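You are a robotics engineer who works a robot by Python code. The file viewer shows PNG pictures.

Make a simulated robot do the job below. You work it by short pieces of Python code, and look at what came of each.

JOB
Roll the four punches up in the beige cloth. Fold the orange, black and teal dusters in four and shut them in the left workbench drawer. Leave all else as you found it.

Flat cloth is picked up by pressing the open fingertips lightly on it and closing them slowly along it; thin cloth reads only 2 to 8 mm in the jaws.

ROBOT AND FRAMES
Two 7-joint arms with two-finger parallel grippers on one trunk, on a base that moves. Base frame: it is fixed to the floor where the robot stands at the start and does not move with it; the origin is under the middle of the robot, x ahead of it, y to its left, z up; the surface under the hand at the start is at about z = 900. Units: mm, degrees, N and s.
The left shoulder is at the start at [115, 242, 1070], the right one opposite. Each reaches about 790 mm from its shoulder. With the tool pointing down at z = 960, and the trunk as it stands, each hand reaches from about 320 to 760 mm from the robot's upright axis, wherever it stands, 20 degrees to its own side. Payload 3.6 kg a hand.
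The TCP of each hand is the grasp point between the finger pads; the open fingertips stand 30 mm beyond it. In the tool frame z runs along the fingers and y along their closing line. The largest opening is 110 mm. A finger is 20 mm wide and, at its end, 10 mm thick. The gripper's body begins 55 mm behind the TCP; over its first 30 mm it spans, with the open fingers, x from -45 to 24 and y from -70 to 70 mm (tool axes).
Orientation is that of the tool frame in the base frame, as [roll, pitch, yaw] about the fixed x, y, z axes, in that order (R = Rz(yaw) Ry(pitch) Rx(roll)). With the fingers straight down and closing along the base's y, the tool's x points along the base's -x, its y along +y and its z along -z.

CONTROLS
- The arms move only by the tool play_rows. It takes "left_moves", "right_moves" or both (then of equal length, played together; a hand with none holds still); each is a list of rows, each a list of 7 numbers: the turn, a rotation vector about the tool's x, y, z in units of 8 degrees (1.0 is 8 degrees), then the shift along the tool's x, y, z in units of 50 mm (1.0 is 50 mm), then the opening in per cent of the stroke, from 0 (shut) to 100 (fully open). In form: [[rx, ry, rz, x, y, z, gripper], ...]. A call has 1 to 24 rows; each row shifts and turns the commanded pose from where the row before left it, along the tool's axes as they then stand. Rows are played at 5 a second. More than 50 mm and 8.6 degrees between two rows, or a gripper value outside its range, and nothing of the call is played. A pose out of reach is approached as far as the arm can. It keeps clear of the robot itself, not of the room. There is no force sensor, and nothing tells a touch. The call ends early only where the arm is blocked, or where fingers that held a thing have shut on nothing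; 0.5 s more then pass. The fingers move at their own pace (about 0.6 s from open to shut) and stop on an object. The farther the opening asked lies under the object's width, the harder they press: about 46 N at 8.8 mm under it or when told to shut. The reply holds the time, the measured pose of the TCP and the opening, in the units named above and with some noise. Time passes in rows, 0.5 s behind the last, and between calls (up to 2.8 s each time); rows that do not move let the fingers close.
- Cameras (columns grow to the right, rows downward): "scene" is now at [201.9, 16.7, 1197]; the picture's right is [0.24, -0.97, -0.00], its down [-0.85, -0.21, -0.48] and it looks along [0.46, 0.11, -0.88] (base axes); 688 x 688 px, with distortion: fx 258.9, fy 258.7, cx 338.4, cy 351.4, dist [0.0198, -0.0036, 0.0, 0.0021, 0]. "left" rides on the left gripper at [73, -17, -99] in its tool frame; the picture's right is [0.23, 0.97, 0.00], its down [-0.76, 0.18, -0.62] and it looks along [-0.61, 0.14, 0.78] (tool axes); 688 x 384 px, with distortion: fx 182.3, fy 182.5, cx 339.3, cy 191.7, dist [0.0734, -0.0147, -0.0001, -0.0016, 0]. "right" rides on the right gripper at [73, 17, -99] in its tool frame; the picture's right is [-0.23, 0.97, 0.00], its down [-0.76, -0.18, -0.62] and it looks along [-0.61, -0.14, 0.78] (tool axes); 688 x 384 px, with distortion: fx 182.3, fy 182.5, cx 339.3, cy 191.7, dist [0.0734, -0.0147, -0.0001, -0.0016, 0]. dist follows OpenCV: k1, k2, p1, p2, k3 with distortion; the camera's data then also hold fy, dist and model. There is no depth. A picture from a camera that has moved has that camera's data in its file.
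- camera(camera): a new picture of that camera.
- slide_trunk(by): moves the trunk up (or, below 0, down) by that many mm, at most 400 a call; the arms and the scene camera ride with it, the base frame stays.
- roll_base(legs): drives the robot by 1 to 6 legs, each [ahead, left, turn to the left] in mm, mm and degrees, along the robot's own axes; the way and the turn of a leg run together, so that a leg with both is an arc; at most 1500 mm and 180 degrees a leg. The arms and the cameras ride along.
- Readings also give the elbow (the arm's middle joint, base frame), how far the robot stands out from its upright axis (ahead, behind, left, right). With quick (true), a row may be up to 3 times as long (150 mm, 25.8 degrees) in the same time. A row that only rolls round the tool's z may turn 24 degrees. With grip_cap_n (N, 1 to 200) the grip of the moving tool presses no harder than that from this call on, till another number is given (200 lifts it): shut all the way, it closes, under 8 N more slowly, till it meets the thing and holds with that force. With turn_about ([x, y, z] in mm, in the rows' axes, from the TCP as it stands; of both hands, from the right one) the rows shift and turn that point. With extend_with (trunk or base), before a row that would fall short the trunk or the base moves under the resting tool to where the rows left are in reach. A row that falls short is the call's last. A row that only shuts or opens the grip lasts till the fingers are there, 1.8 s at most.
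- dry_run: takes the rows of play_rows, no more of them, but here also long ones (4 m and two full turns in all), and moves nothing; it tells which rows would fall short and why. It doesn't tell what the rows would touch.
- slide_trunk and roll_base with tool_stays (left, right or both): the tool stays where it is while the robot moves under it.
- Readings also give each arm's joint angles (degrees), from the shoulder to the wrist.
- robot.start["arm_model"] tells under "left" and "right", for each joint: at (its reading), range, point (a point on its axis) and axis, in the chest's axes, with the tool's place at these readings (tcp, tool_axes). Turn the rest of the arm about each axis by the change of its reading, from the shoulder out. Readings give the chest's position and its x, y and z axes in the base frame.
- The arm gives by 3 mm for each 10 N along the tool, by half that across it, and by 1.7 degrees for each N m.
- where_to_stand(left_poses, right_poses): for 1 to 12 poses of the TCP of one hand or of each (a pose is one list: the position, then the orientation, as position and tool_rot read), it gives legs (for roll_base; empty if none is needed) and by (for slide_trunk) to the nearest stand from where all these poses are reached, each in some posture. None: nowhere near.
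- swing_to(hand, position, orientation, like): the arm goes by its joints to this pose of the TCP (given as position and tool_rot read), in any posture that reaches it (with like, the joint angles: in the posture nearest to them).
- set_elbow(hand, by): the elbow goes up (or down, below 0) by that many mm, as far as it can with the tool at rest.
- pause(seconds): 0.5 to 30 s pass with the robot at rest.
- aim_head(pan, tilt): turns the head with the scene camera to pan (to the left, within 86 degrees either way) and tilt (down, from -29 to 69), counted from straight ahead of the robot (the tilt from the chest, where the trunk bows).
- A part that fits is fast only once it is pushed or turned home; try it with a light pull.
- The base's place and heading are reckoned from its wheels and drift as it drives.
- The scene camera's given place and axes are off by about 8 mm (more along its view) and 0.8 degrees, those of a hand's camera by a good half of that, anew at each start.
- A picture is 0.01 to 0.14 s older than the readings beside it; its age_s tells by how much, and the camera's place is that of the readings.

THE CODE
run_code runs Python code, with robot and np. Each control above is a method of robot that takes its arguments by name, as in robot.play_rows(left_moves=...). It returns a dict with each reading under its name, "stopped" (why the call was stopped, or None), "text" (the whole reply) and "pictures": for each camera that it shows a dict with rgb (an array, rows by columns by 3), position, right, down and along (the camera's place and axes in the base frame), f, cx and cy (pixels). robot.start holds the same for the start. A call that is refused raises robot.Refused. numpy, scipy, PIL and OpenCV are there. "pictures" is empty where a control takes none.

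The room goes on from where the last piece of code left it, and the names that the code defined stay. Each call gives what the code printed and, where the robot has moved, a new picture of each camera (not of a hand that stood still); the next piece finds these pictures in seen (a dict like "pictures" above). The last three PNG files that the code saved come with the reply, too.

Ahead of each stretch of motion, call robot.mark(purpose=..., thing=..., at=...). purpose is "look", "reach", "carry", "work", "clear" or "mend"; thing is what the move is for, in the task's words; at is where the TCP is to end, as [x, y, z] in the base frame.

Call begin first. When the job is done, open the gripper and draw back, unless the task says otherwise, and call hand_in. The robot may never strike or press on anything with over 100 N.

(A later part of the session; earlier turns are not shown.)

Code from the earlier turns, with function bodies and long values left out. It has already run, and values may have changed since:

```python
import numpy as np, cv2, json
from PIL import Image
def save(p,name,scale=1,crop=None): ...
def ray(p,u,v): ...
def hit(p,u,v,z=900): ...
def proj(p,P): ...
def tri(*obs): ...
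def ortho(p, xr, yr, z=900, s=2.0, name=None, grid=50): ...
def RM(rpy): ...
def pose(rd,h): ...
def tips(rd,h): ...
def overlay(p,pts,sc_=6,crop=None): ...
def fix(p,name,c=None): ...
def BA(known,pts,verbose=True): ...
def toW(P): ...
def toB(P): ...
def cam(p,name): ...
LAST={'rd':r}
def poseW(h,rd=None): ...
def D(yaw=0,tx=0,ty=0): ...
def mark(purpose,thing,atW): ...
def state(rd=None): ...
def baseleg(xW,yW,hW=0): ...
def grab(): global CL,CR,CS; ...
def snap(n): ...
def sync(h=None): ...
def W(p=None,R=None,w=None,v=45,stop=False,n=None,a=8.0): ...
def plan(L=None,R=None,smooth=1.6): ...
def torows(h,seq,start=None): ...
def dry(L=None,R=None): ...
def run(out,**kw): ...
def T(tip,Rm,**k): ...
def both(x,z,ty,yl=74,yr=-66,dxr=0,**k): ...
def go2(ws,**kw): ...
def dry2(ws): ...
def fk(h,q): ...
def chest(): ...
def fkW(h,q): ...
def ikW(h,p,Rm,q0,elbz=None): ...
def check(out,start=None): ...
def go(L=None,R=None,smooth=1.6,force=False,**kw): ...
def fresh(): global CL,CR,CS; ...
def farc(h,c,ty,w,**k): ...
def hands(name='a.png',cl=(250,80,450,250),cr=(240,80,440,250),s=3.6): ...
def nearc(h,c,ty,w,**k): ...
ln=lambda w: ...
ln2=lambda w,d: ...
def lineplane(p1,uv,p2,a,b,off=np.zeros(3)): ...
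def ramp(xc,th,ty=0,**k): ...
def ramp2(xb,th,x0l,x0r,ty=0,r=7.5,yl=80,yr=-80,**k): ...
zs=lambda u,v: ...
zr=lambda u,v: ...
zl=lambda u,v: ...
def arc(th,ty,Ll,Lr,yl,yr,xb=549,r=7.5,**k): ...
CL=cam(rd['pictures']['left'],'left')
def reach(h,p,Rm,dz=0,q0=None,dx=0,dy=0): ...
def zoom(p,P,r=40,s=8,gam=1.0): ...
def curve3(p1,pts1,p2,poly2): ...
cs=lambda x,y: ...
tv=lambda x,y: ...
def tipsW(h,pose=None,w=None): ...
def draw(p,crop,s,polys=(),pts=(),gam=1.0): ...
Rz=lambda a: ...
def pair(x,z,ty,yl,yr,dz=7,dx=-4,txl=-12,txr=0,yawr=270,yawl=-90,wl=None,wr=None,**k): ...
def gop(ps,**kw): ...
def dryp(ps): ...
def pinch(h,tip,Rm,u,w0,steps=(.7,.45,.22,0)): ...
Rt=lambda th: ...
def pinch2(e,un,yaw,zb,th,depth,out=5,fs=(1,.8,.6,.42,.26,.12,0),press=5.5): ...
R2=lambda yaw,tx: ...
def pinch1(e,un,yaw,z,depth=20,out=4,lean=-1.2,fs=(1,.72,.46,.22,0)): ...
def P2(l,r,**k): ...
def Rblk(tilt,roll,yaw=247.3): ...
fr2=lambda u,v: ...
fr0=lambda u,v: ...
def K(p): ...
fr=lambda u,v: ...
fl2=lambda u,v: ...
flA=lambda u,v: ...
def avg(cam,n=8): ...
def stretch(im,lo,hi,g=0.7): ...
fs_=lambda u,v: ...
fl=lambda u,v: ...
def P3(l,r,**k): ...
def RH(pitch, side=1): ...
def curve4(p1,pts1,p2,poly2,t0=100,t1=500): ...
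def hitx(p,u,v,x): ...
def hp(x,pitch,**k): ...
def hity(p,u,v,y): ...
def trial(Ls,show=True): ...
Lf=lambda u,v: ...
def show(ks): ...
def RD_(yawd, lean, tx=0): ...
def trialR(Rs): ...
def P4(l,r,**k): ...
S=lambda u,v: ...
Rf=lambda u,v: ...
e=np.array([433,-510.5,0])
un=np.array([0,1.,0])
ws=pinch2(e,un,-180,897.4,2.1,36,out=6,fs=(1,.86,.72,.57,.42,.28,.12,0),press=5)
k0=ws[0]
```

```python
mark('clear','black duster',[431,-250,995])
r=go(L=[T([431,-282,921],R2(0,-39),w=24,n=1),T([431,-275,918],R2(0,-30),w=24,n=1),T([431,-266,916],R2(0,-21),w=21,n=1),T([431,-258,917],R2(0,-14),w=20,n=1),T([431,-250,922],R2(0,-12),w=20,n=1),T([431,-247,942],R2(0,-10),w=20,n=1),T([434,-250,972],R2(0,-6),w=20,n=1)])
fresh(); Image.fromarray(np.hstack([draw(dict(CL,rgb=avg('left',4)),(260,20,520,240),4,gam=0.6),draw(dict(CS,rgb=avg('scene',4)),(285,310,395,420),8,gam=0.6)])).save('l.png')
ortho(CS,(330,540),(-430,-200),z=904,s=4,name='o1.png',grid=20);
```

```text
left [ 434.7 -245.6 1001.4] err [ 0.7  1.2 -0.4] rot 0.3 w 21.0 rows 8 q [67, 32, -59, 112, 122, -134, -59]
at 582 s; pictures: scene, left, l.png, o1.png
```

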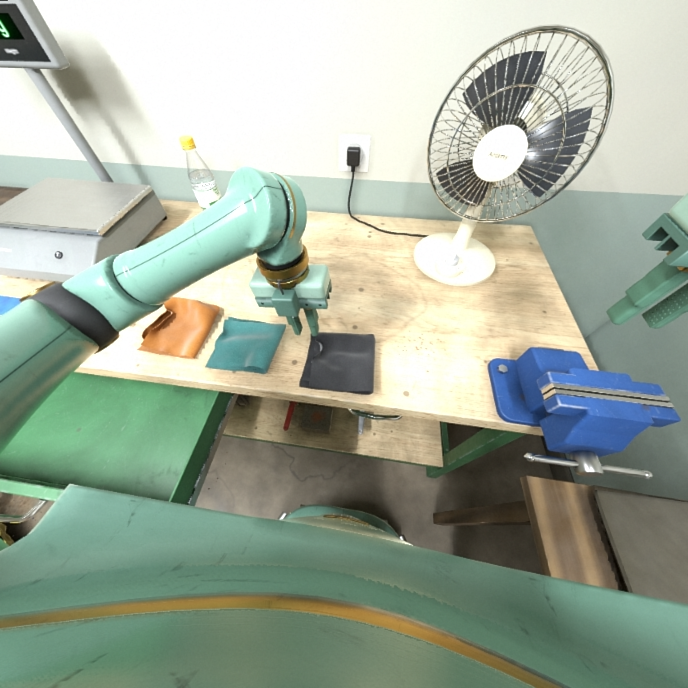

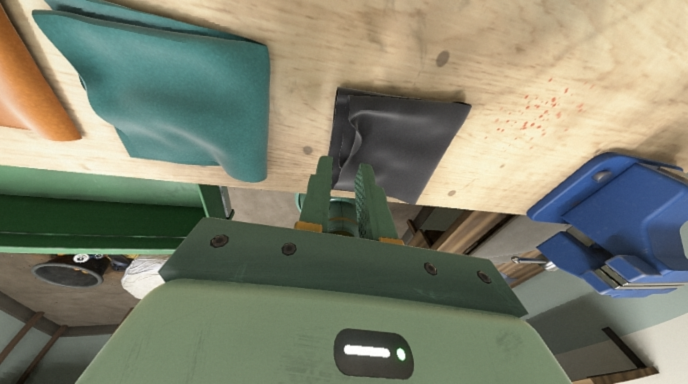

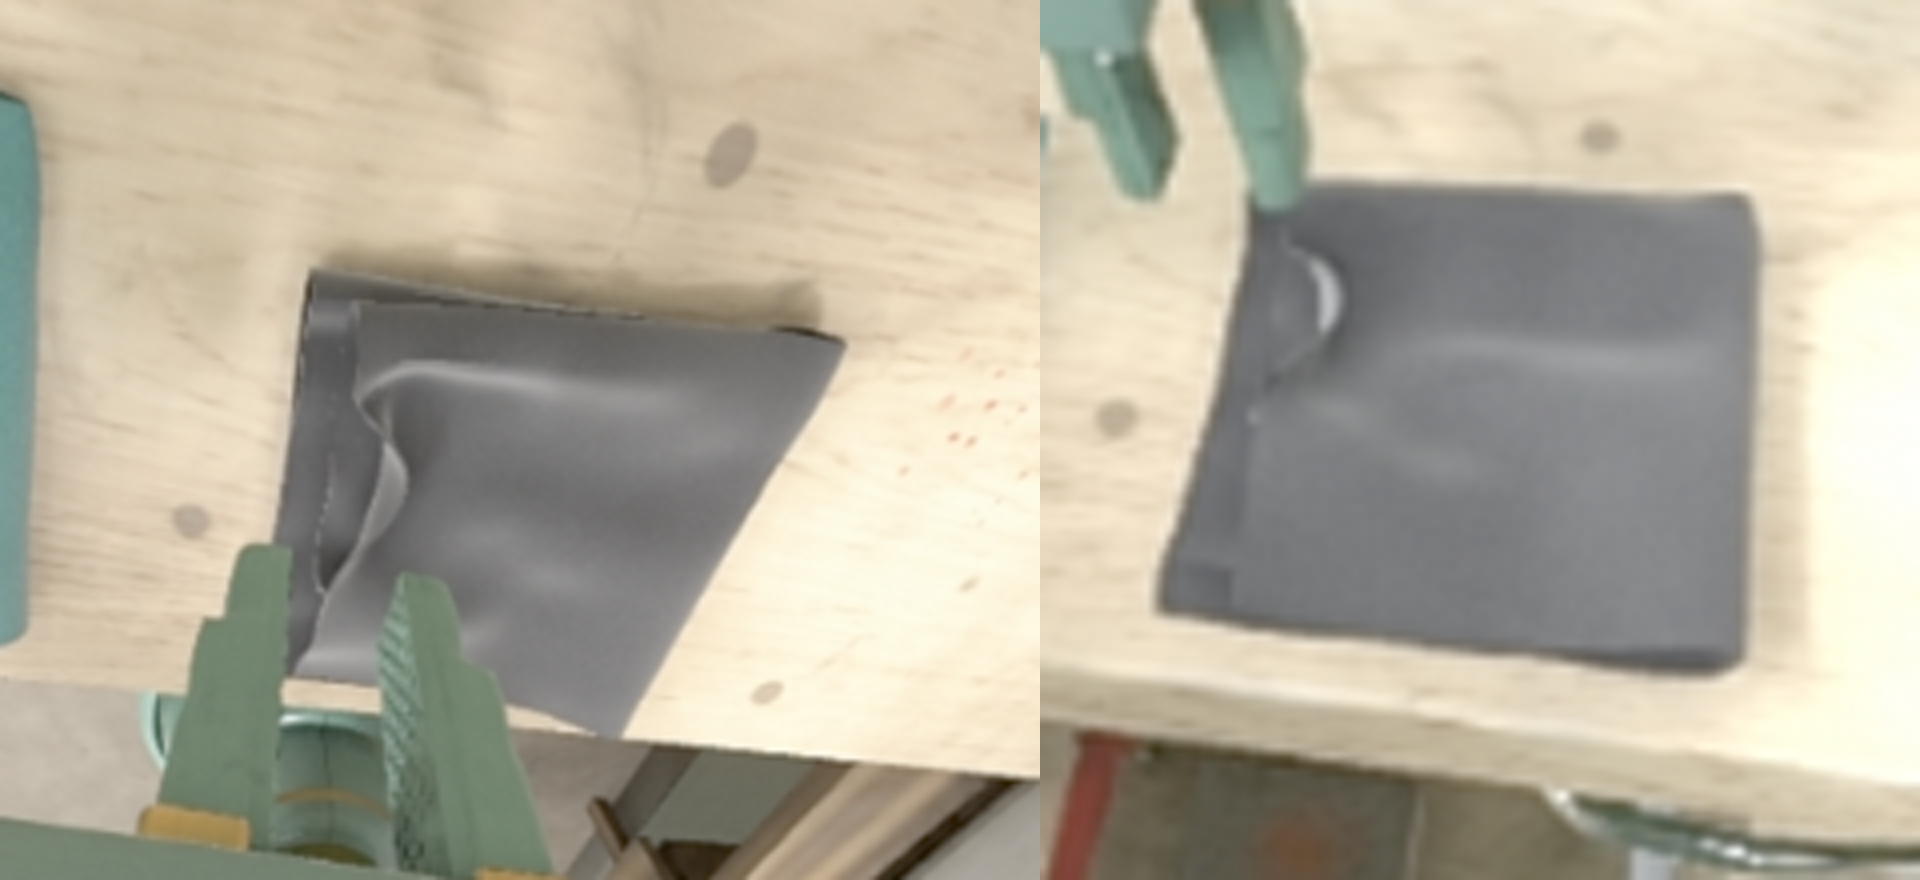

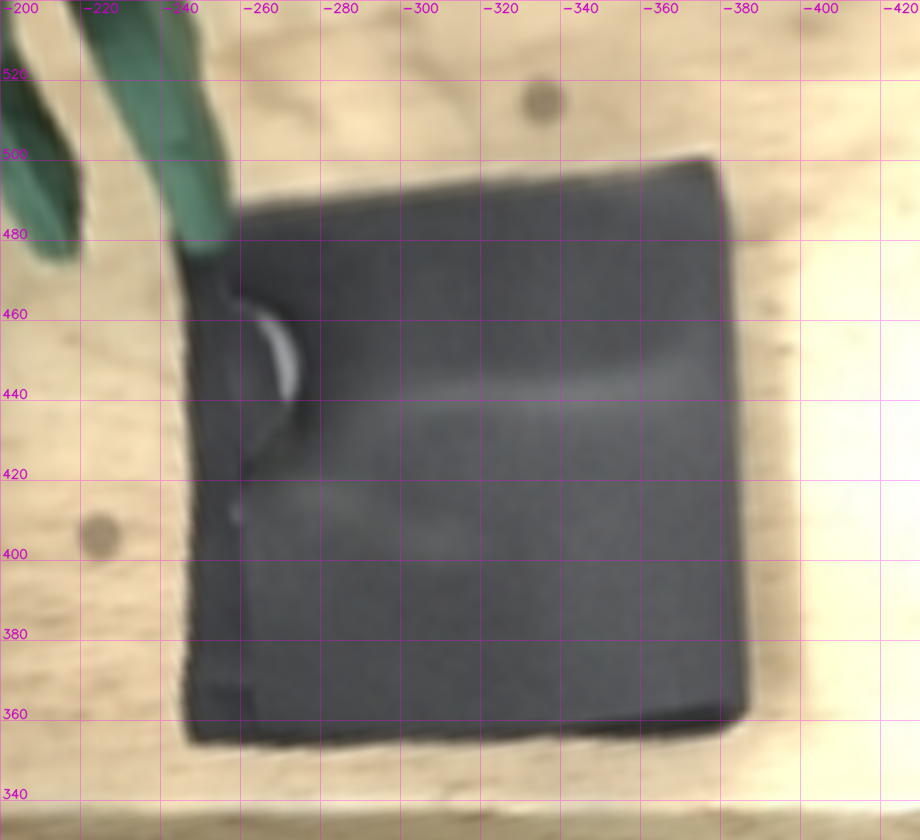

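```python
mark('reach','black duster',[474,-318,975])
r=go(L=[T([455,-285,970],D(-135),w=40,a=16),T([474,-318,952],D(-87),w=52,a=16)],quick=True)
fresh()
b=dict(CL,rgb=avg('left',5)); Image.fromarray(draw(b,(180,40,460,250),4.5,gam=0.6)).save('l.png')
b['rgb']=(255*(b['rgb']/255.)**0.6).astype(np.uint8)
ortho(b,(340,540),(-400,-220),z=906,s=5,name='o2.png',grid=10);
```

```text
left [ 474.7 -317.4  982.4] err [0.7 0.6 0.4] rot 0.0 w 52.0 rows 6 q [81, 18, -79, 93, 116, -119, 26]
at 584 s; pictures: scene, left, l.png, o2.png
```

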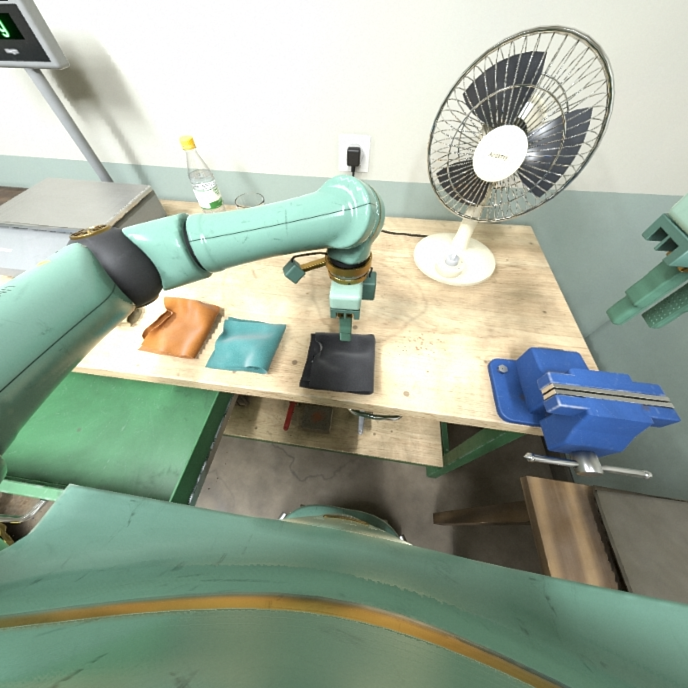

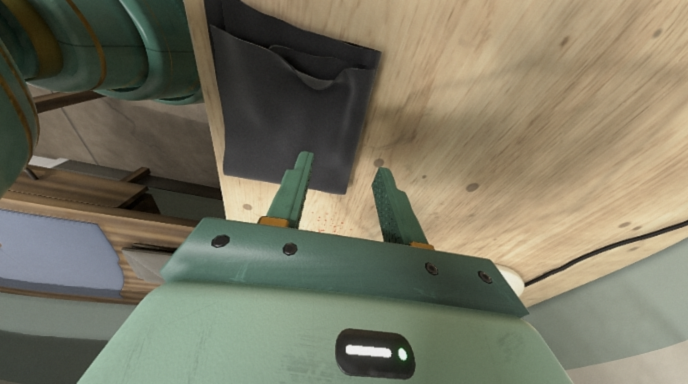

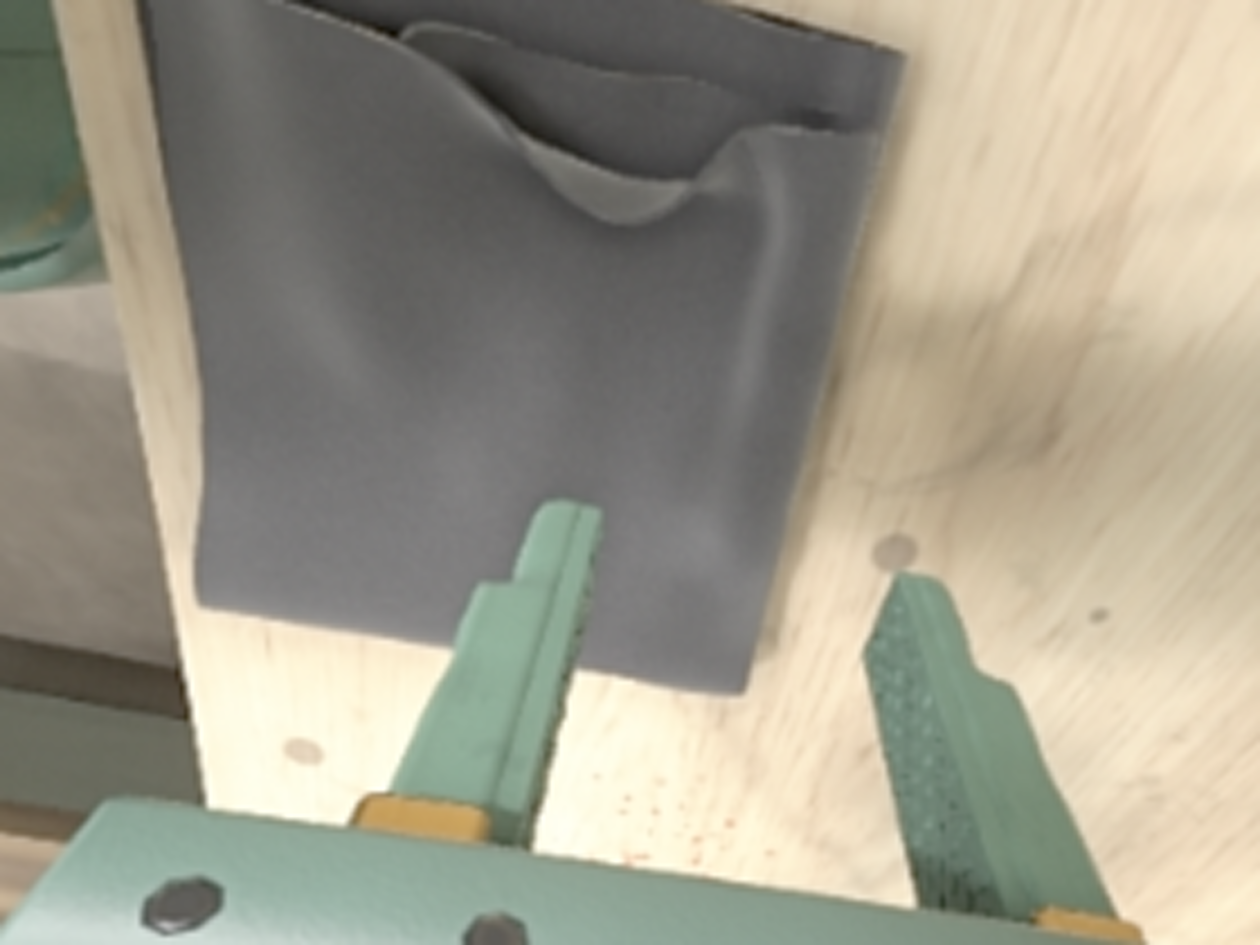

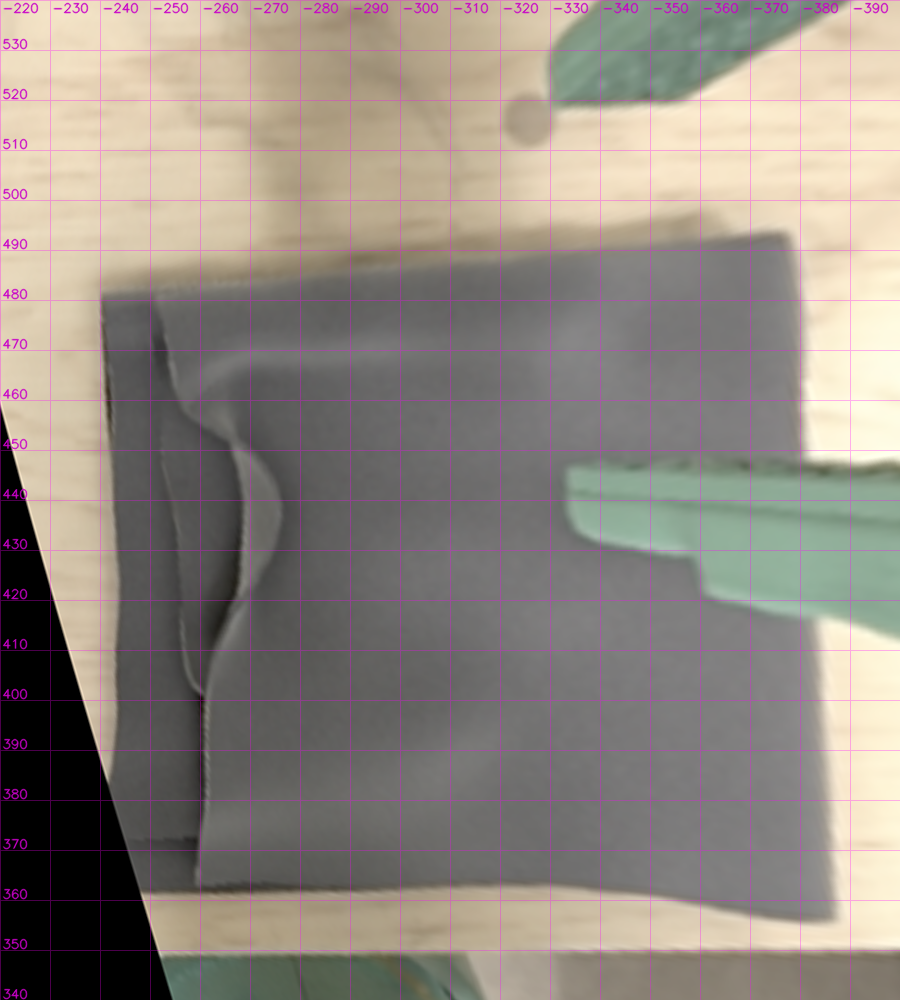

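```python
e=np.array([488.5,-316,0]); un=np.array([-0.996,-0.09,0])
ws=pinch2(e,un,-85,897.4,3.6,43,out=7,fs=(1,.88,.76,.64,.52,.41,.3,.2,.12),press=5.5)
ws=ws[:-1]+[W(w=0,n=1),W(n=2)]
k0=ws[0]
mark('reach','black duster',k0['p'])
try:
    r=go(L=[W(k0['p']+[0,0,24],k0['R'],w=k0['w'],v=22),W(k0['p'],k0['R'],w=k0['w'],v=9,stop=True)]+ws[1:],smooth=0,grip_cap_n=35)
except RuntimeError as ex: print(ex)
fresh(); Image.fromarray(np.hstack([draw(dict(CL,rgb=avg('left',4)),(230,0,450,240),4,gam=0.6),draw(CS,(285,300,395,420),8,gam=0.6)])).save('l.png')
Image.fromarray(draw(dict(CR,rgb=avg('right',5)),(60,40,220,190),6,gam=0.6)).save('r.png')
```

```text
left [ 455.1 -318.8  928.9] err [2.5 0.4 5.8] rot 0.3 w 9.2 rows 16 q [75, 17, -80, 89, 115, -116, 23]
at 587 s; pictures: scene, left, l.png, r.png
```

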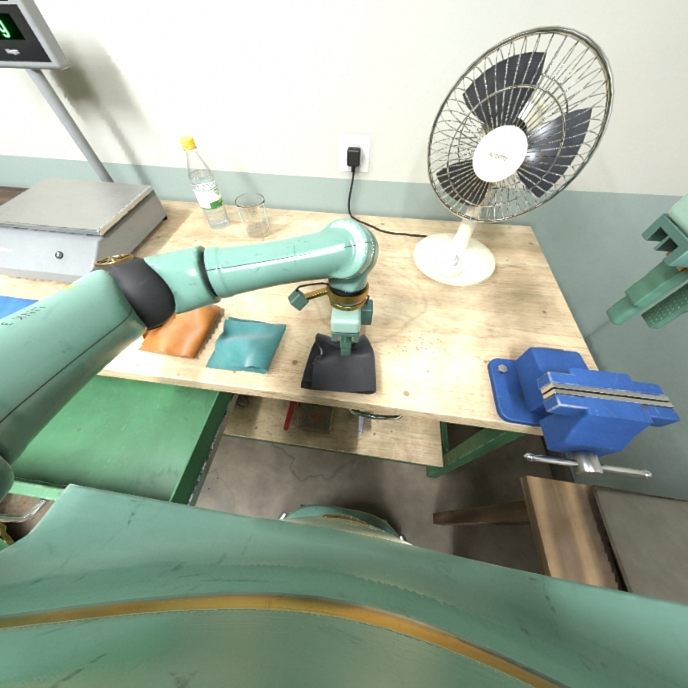

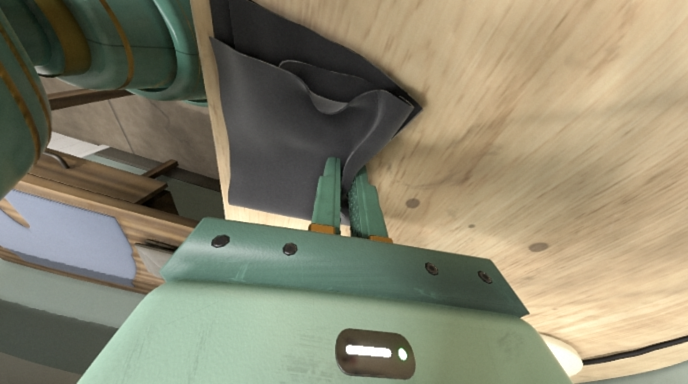

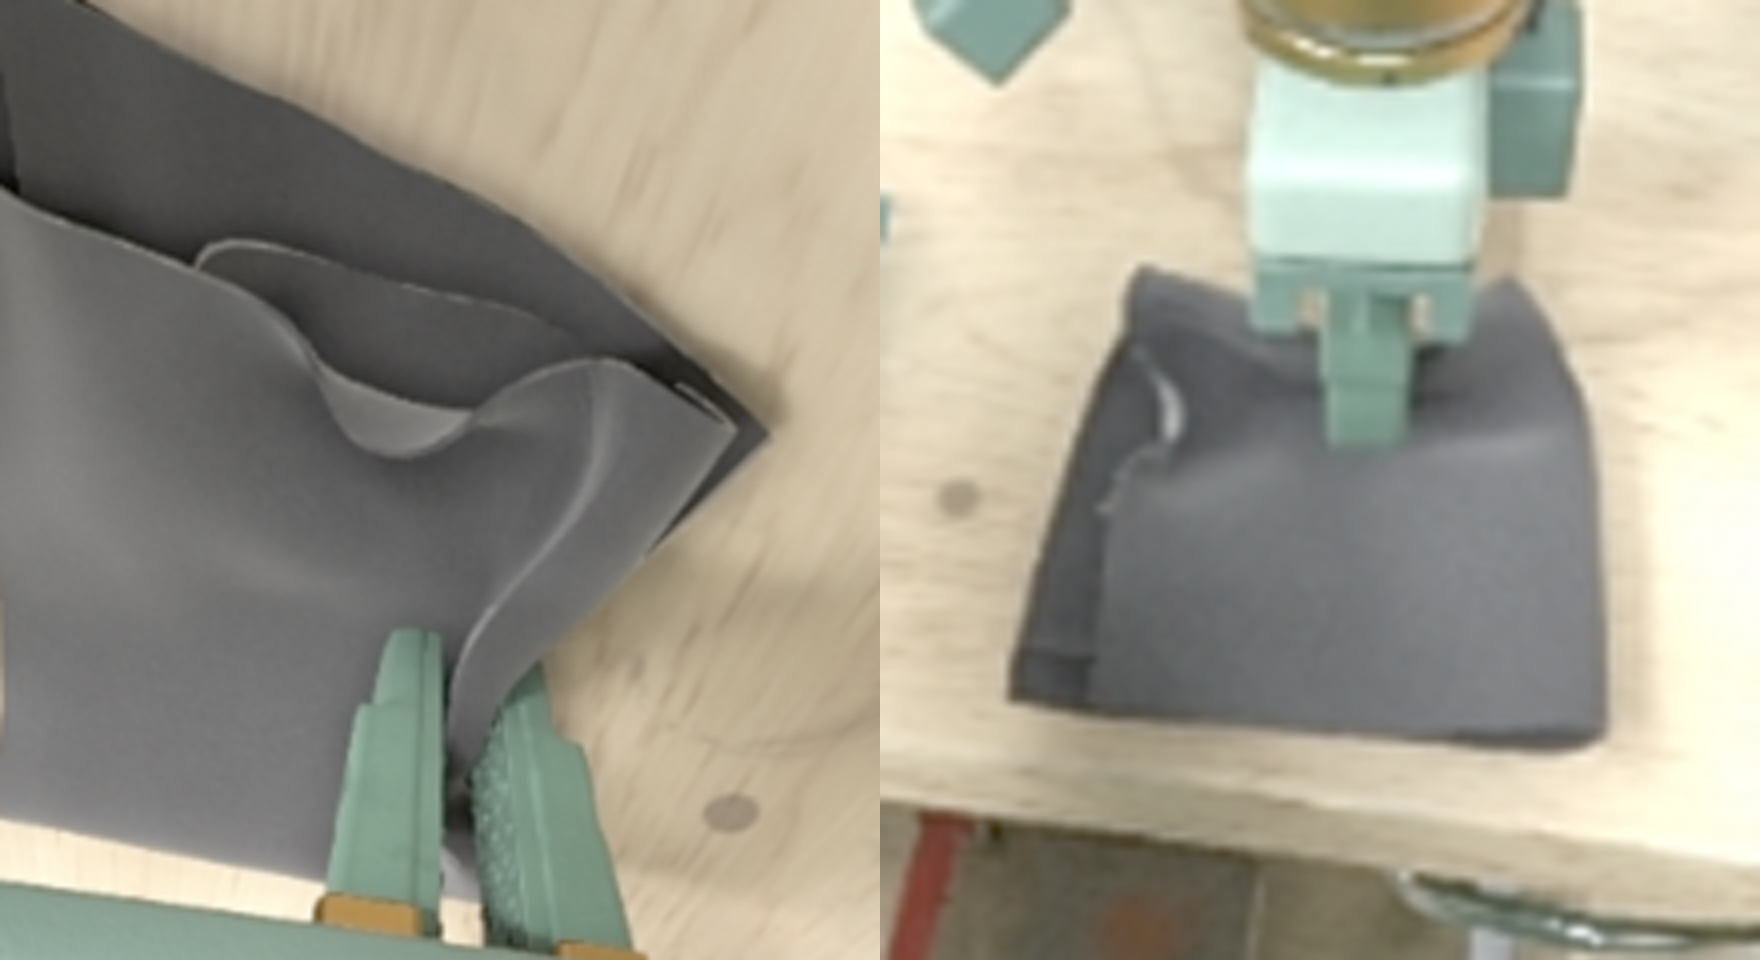

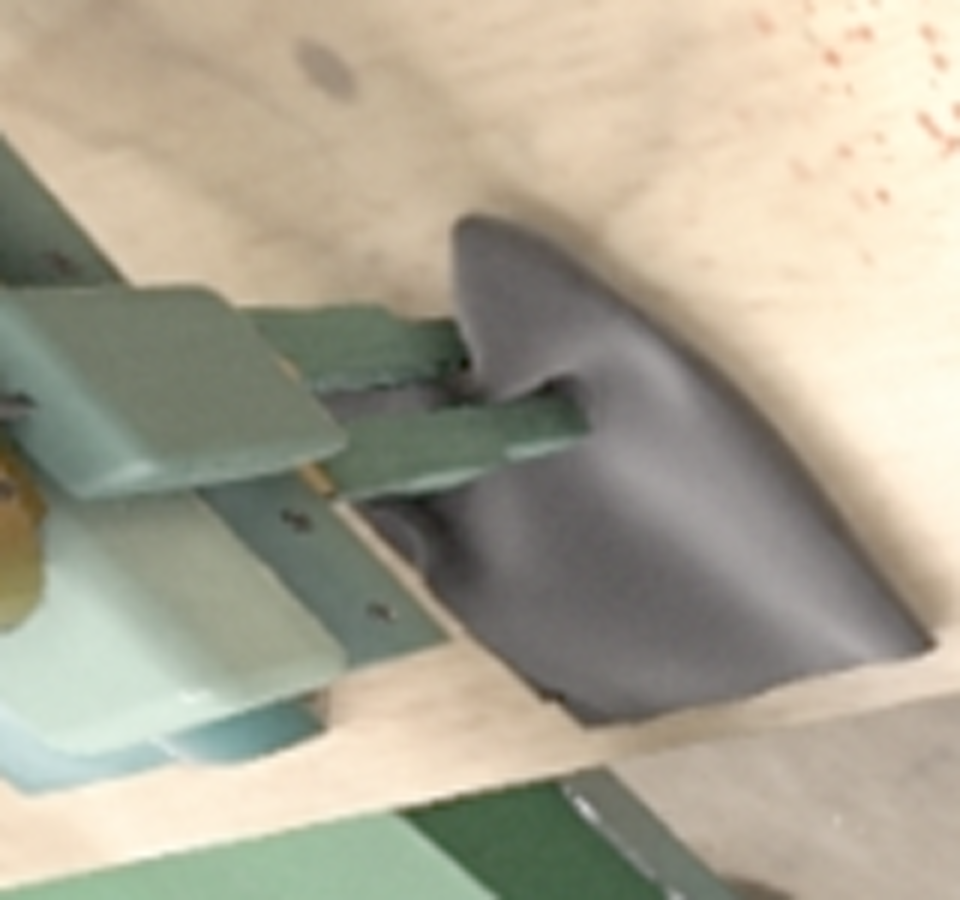

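```python
mark('carry','black duster',np.array([220,45,785]))
r=go(L=[T((453,-319,915),D(-85,0,3),v=10),T((445,-319,958),D(-85,0,0),v=16)])
fresh(); Image.fromarray(np.hstack([draw(dict(CL,rgb=avg('left',4)),(230,0,450,240),4,gam=0.6),draw(CS,(285,300,395,420),8,gam=0.6)])).save('l.png')
Image.fromarray(draw(dict(CR,rgb=avg('right',5)),(40,30,220,190),6,gam=0.6)).save('r.png')
```

```text
left [ 445.4 -318.8  988.1] err [0.4 0.2 0.1] rot 0.4 w 3.0 rows 5 q [83, 20, -81, 100, 118, -119, 34]
at 588 s; pictures: scene, left, l.png, r.png
```

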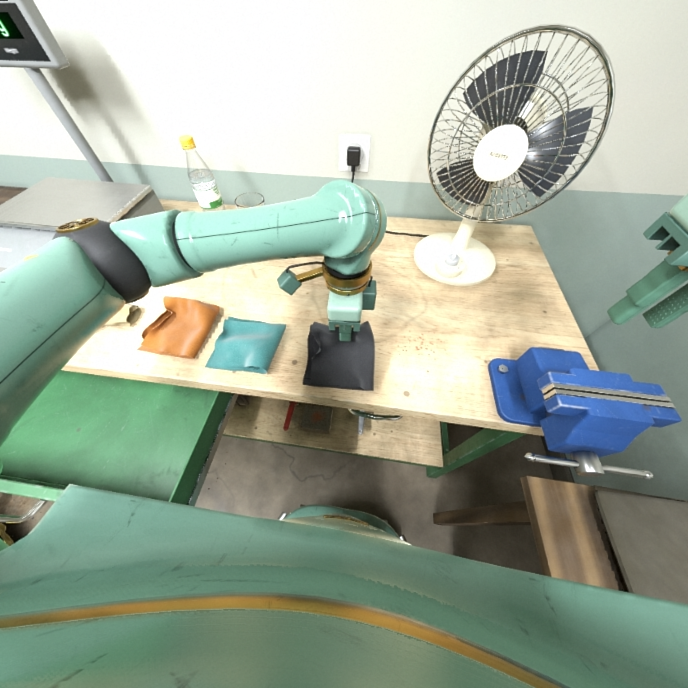

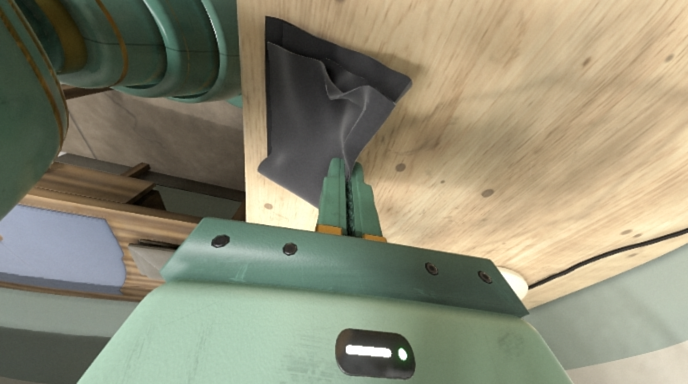

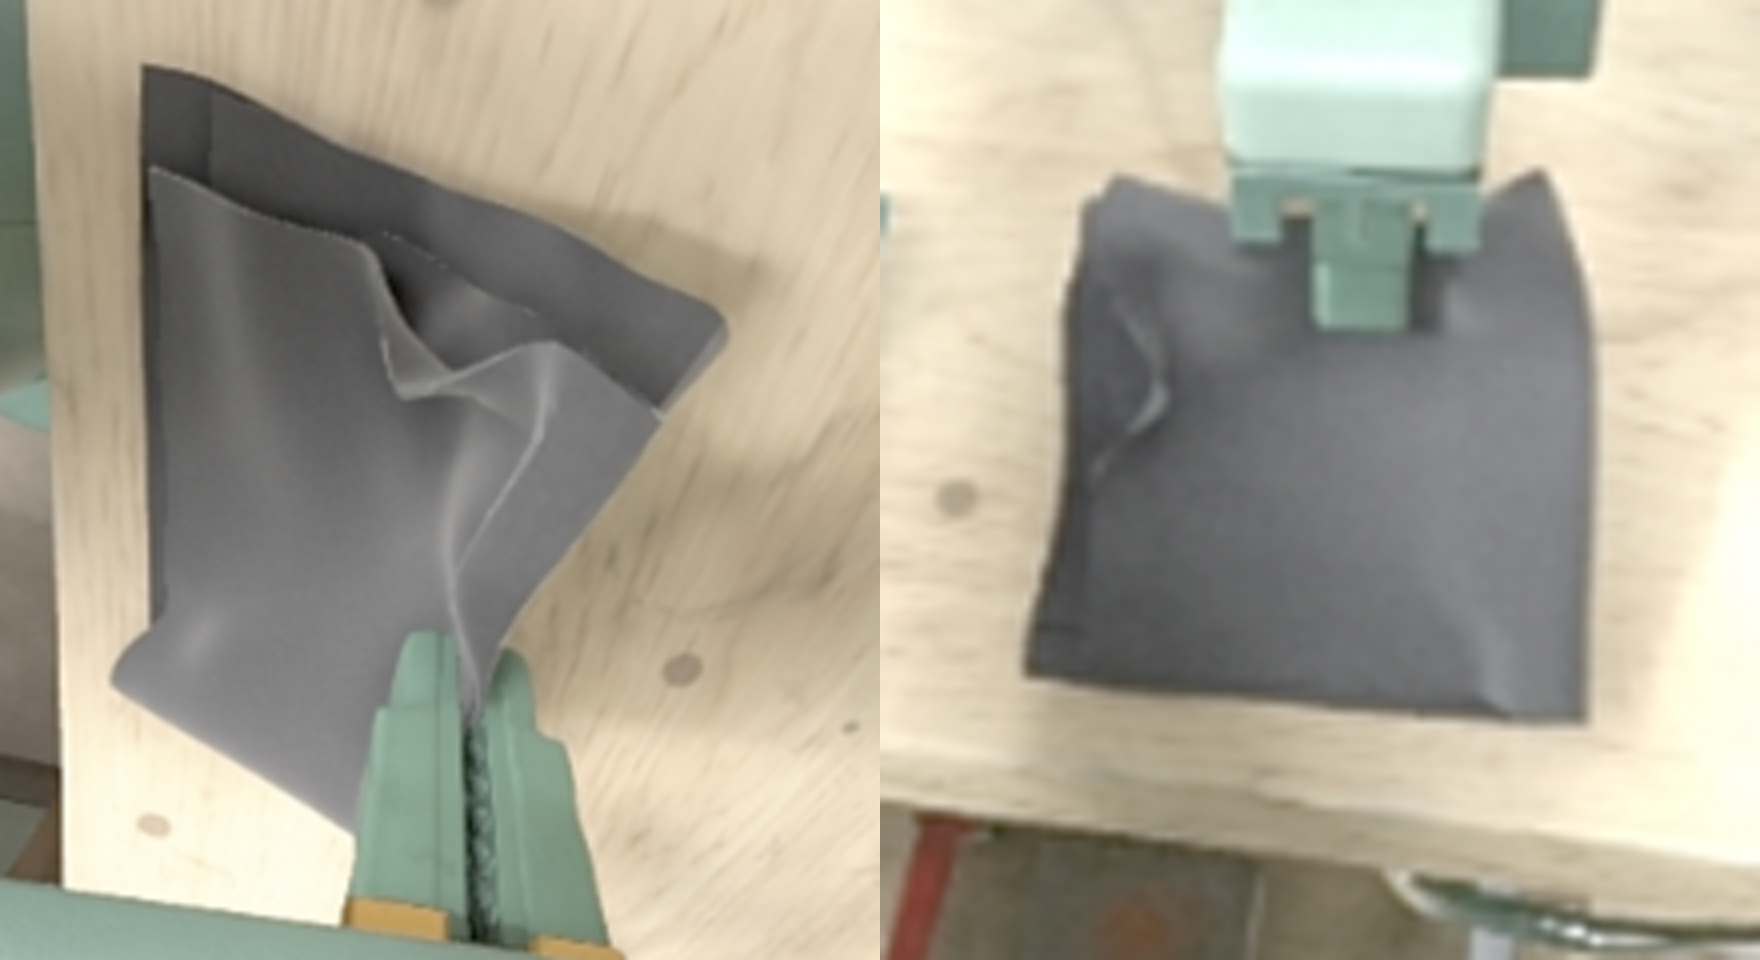

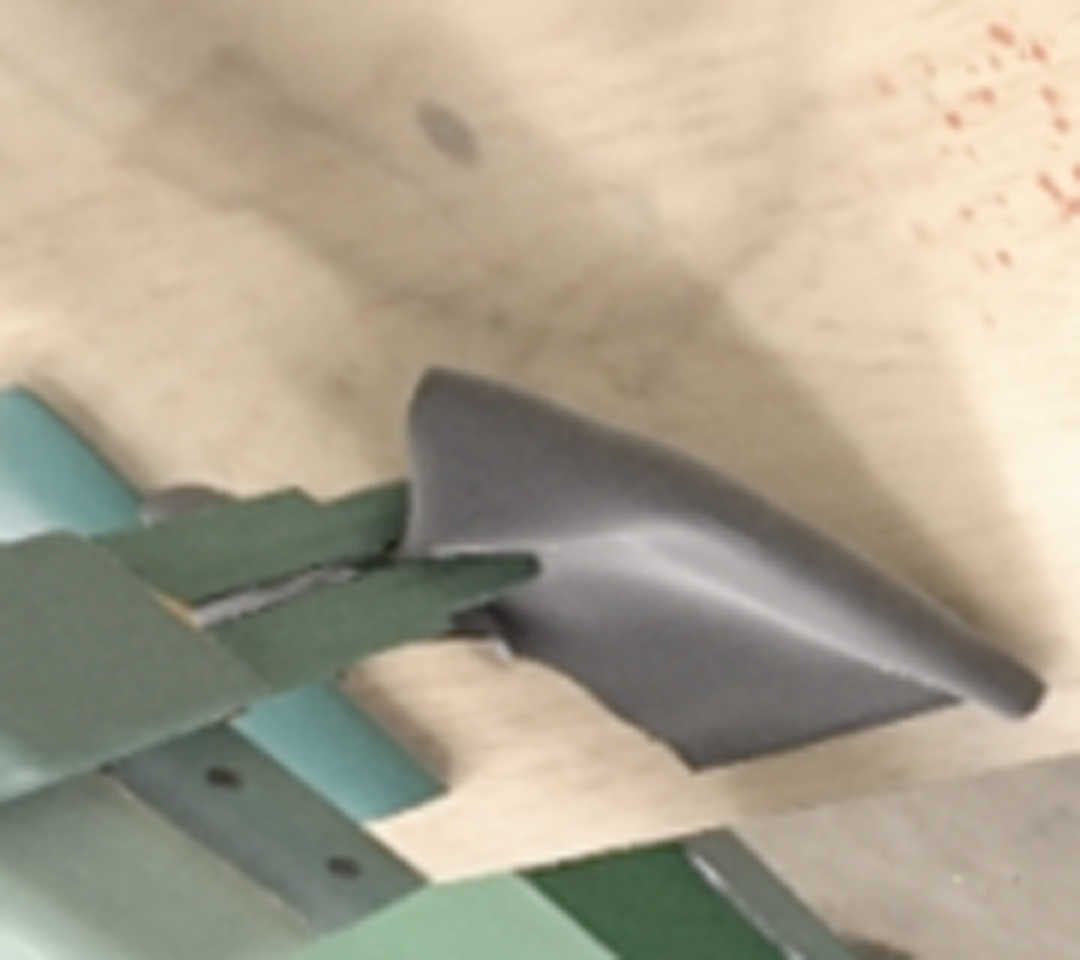

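```python
print('bottom',tri((CL,411.3,80.8),(CS,310.8,325.3)),'top',tri((CL,395,103.5),(CS,314.5,321.5)))
print('near-left',tri((CL,265.3,15.8),(CS,303,383.8)))
Image.fromarray(draw(dict(CS,rgb=avg('scene',6)),(295,310,345,360),18,gam=0.5)).save('s.png')
Image.fromarray(draw(dict(CL,rgb=avg('left',6)),(330,60,430,190),8,gam=0.5)).save('l.png')
```

```text
bottom (array([ 467.9, -249.8,  949. ]), [1.0, 1.0]) top (array([ 456.9, -261. ,  974.5]), [1.7, 1.7])
near-left (array([ 363. , -249.9,  896.7]), [2.3, 2.3])
at 588 s; pictures: s.png, l.png
```

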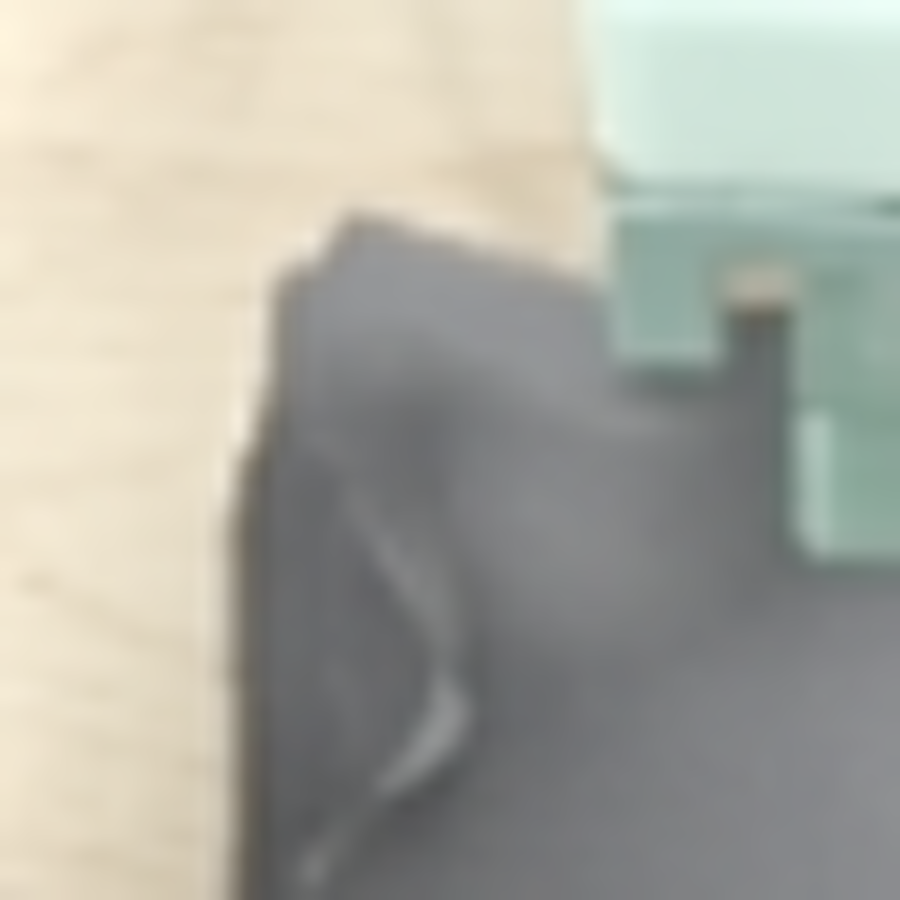

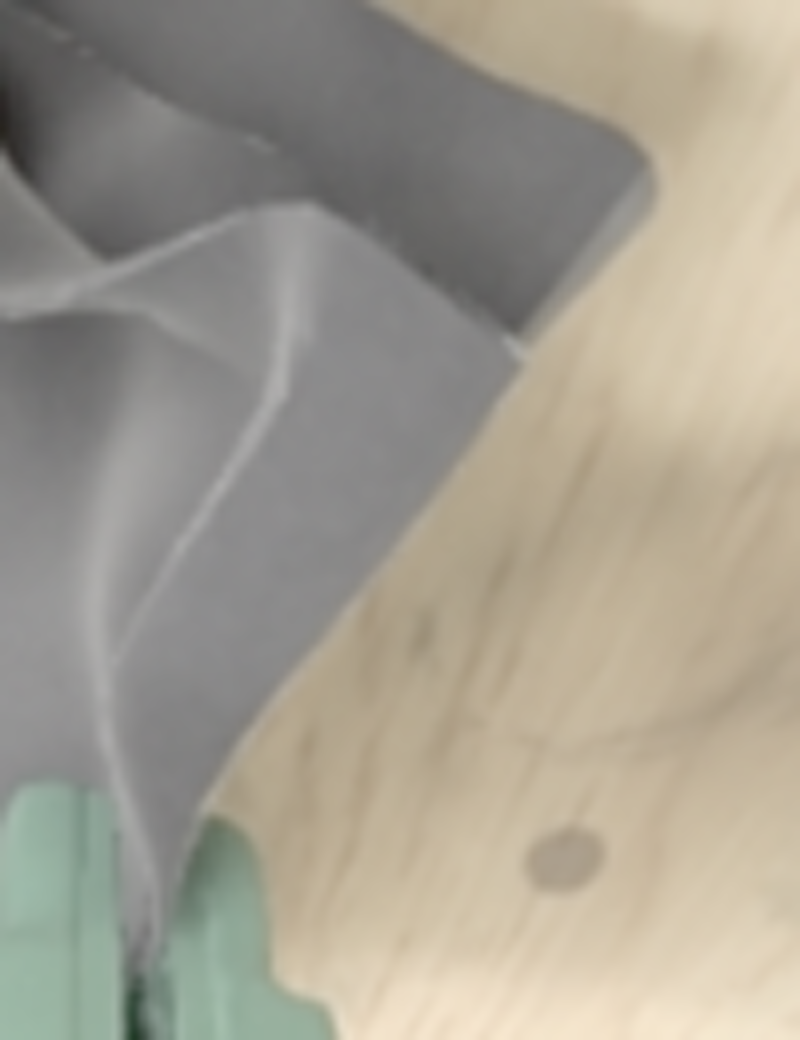

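```python
r=go(L=[T((432,-317,1000),D(-87),v=18),T((420,-312,1050),D(-92),v=16)]); robot.pause(seconds=0.8)
fresh(); Image.fromarray(np.hstack([draw(dict(CL,rgb=avg('left',4)),(230,0,450,240),4,gam=0.6),draw(CS,(285,280,405,400),8,gam=0.6)])).save('l.png')
Image.fromarray(draw(dict(CR,rgb=avg('right',5)),(0,30,200,190),6,gam=0.6)).save('r.png')
```

```text
left [ 420.8 -311.3 1079.7] err [ 0.8  0.7 -0.3] rot 0.3 w 3.0 rows 6 q [95, 22, -80, 107, 135, -124, 36]
at 591 s; pictures: scene, left, l.png, r.png
```

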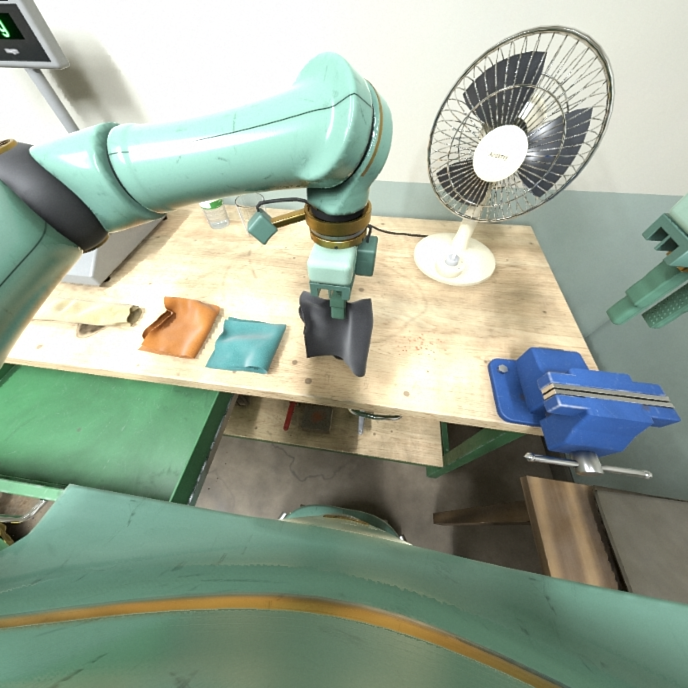

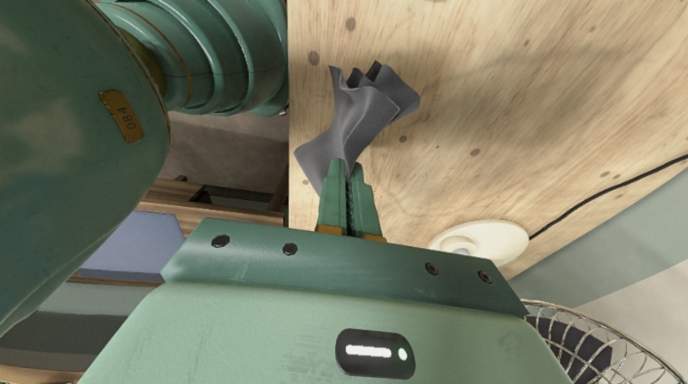

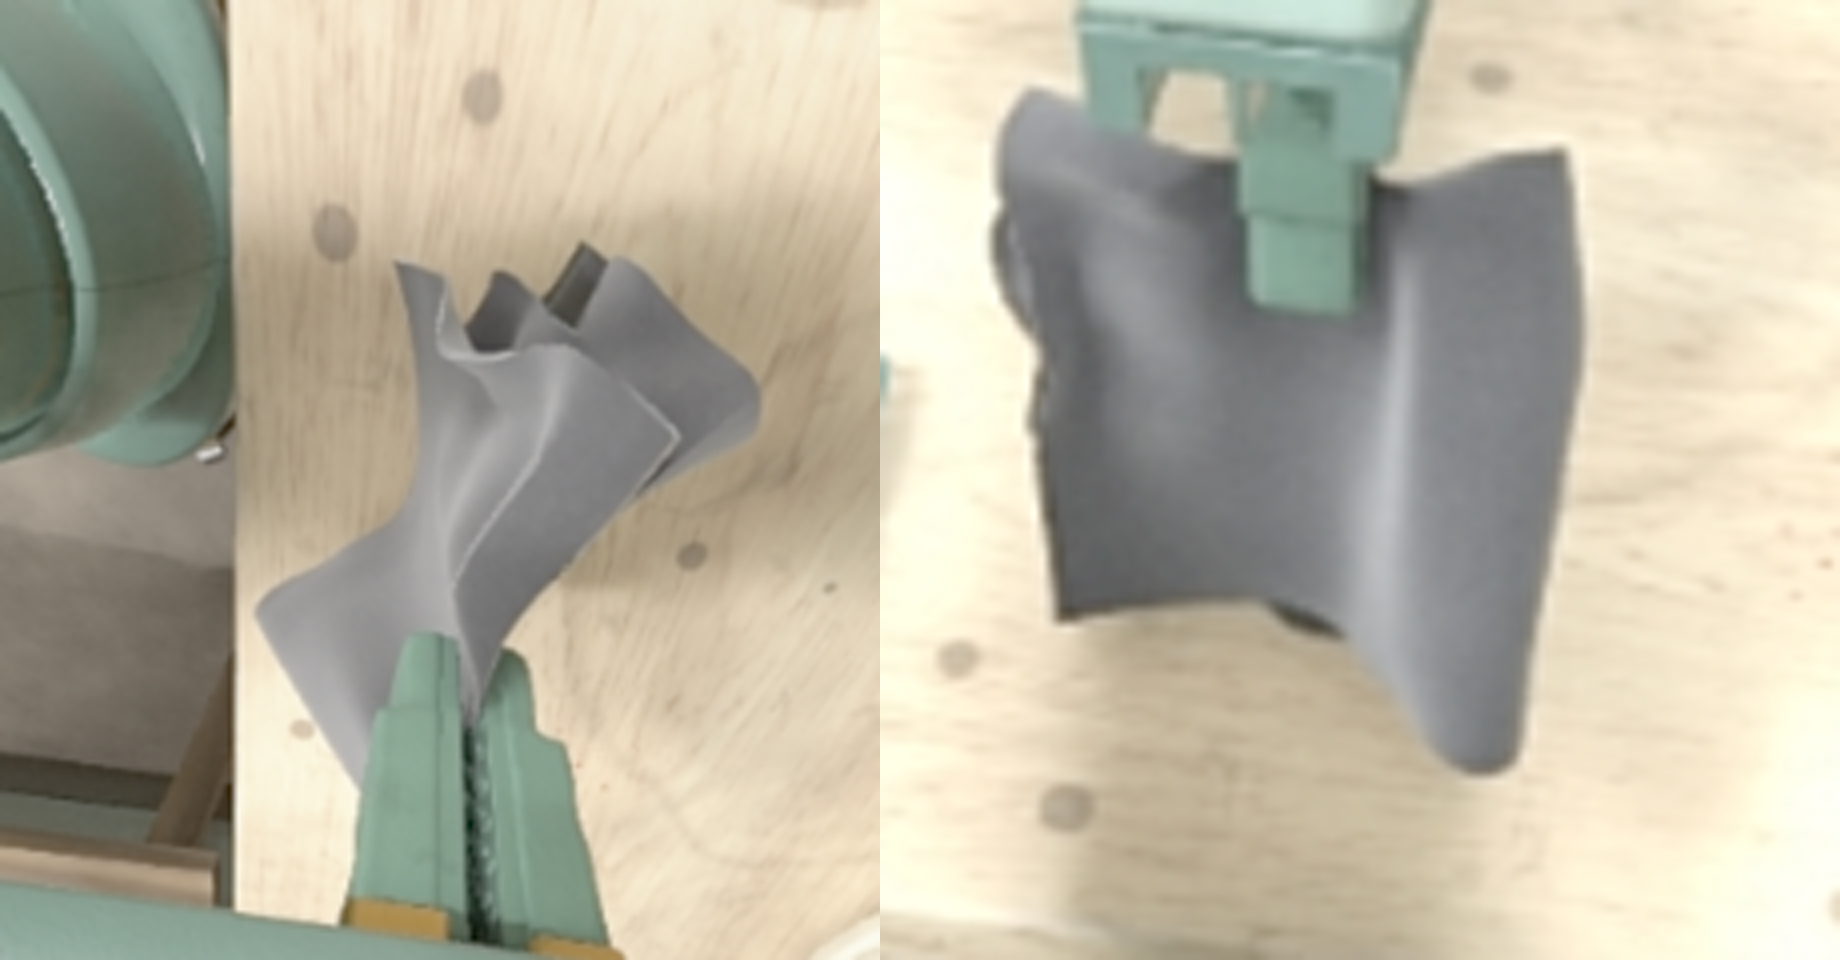

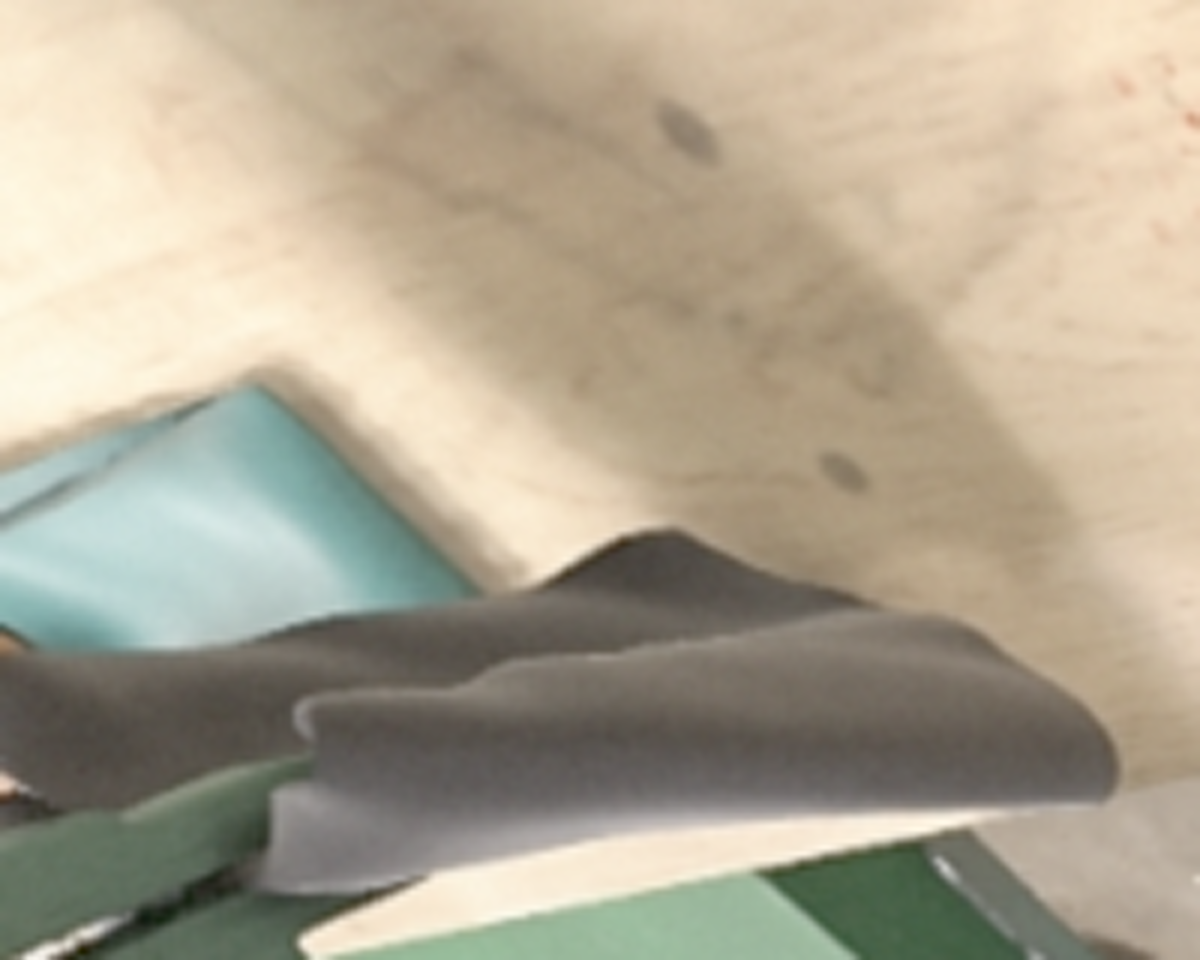

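```python
r=go(L=[T((410,-300,1078),D(-105),v=14,a=6)])
leg=baseleg(-72,-207,-0.5); print(leg)
r=robot.roll_base(legs=[leg]); LAST['rd']=r; print(r['stopped']); sync(); state()
fresh(); Image.fromarray(np.hstack([draw(dict(CL,rgb=avg('left',4)),(230,0,450,240),4,gam=0.6),draw(CS,(285,280,405,400),8,gam=0.6)])).save('l.png')
ortho(CS,(80,400),(-120,640),z=855,s=1.6,name='o1.png');
```

```text
left [ 410.9 -299.5 1107.5] err [ 0.9  0.5 -0.5] rot 0.4 w 3.0 rows 3 q [98, 24, -78, 109, 141, -127, 26]
[-76.69634297337659, 152.39182093887254, -0.09999999999999964]
None
left [ 332.4 -144.3 1107.6] yaw,tx,ty [-104.9   -0.1   -0.2] w 3.0 q [98, 24, -78, 110, 141, -127, 27] elb [ 285.  134. 1236.]
right [ 306.5 -496.  1155.2] yaw,tx,ty [179.8  -0.1  -0.2] w 26.1 q [141, 62, -118, 121, -103, 110, 18] elb [ 113. -712. 1332.]
t 594.6 stopped None base [-137.5, -330.6, -6.1] chest [ -33. -206. 1225.]
at 596 s; pictures: scene, right, left, l.png, o1.png
```

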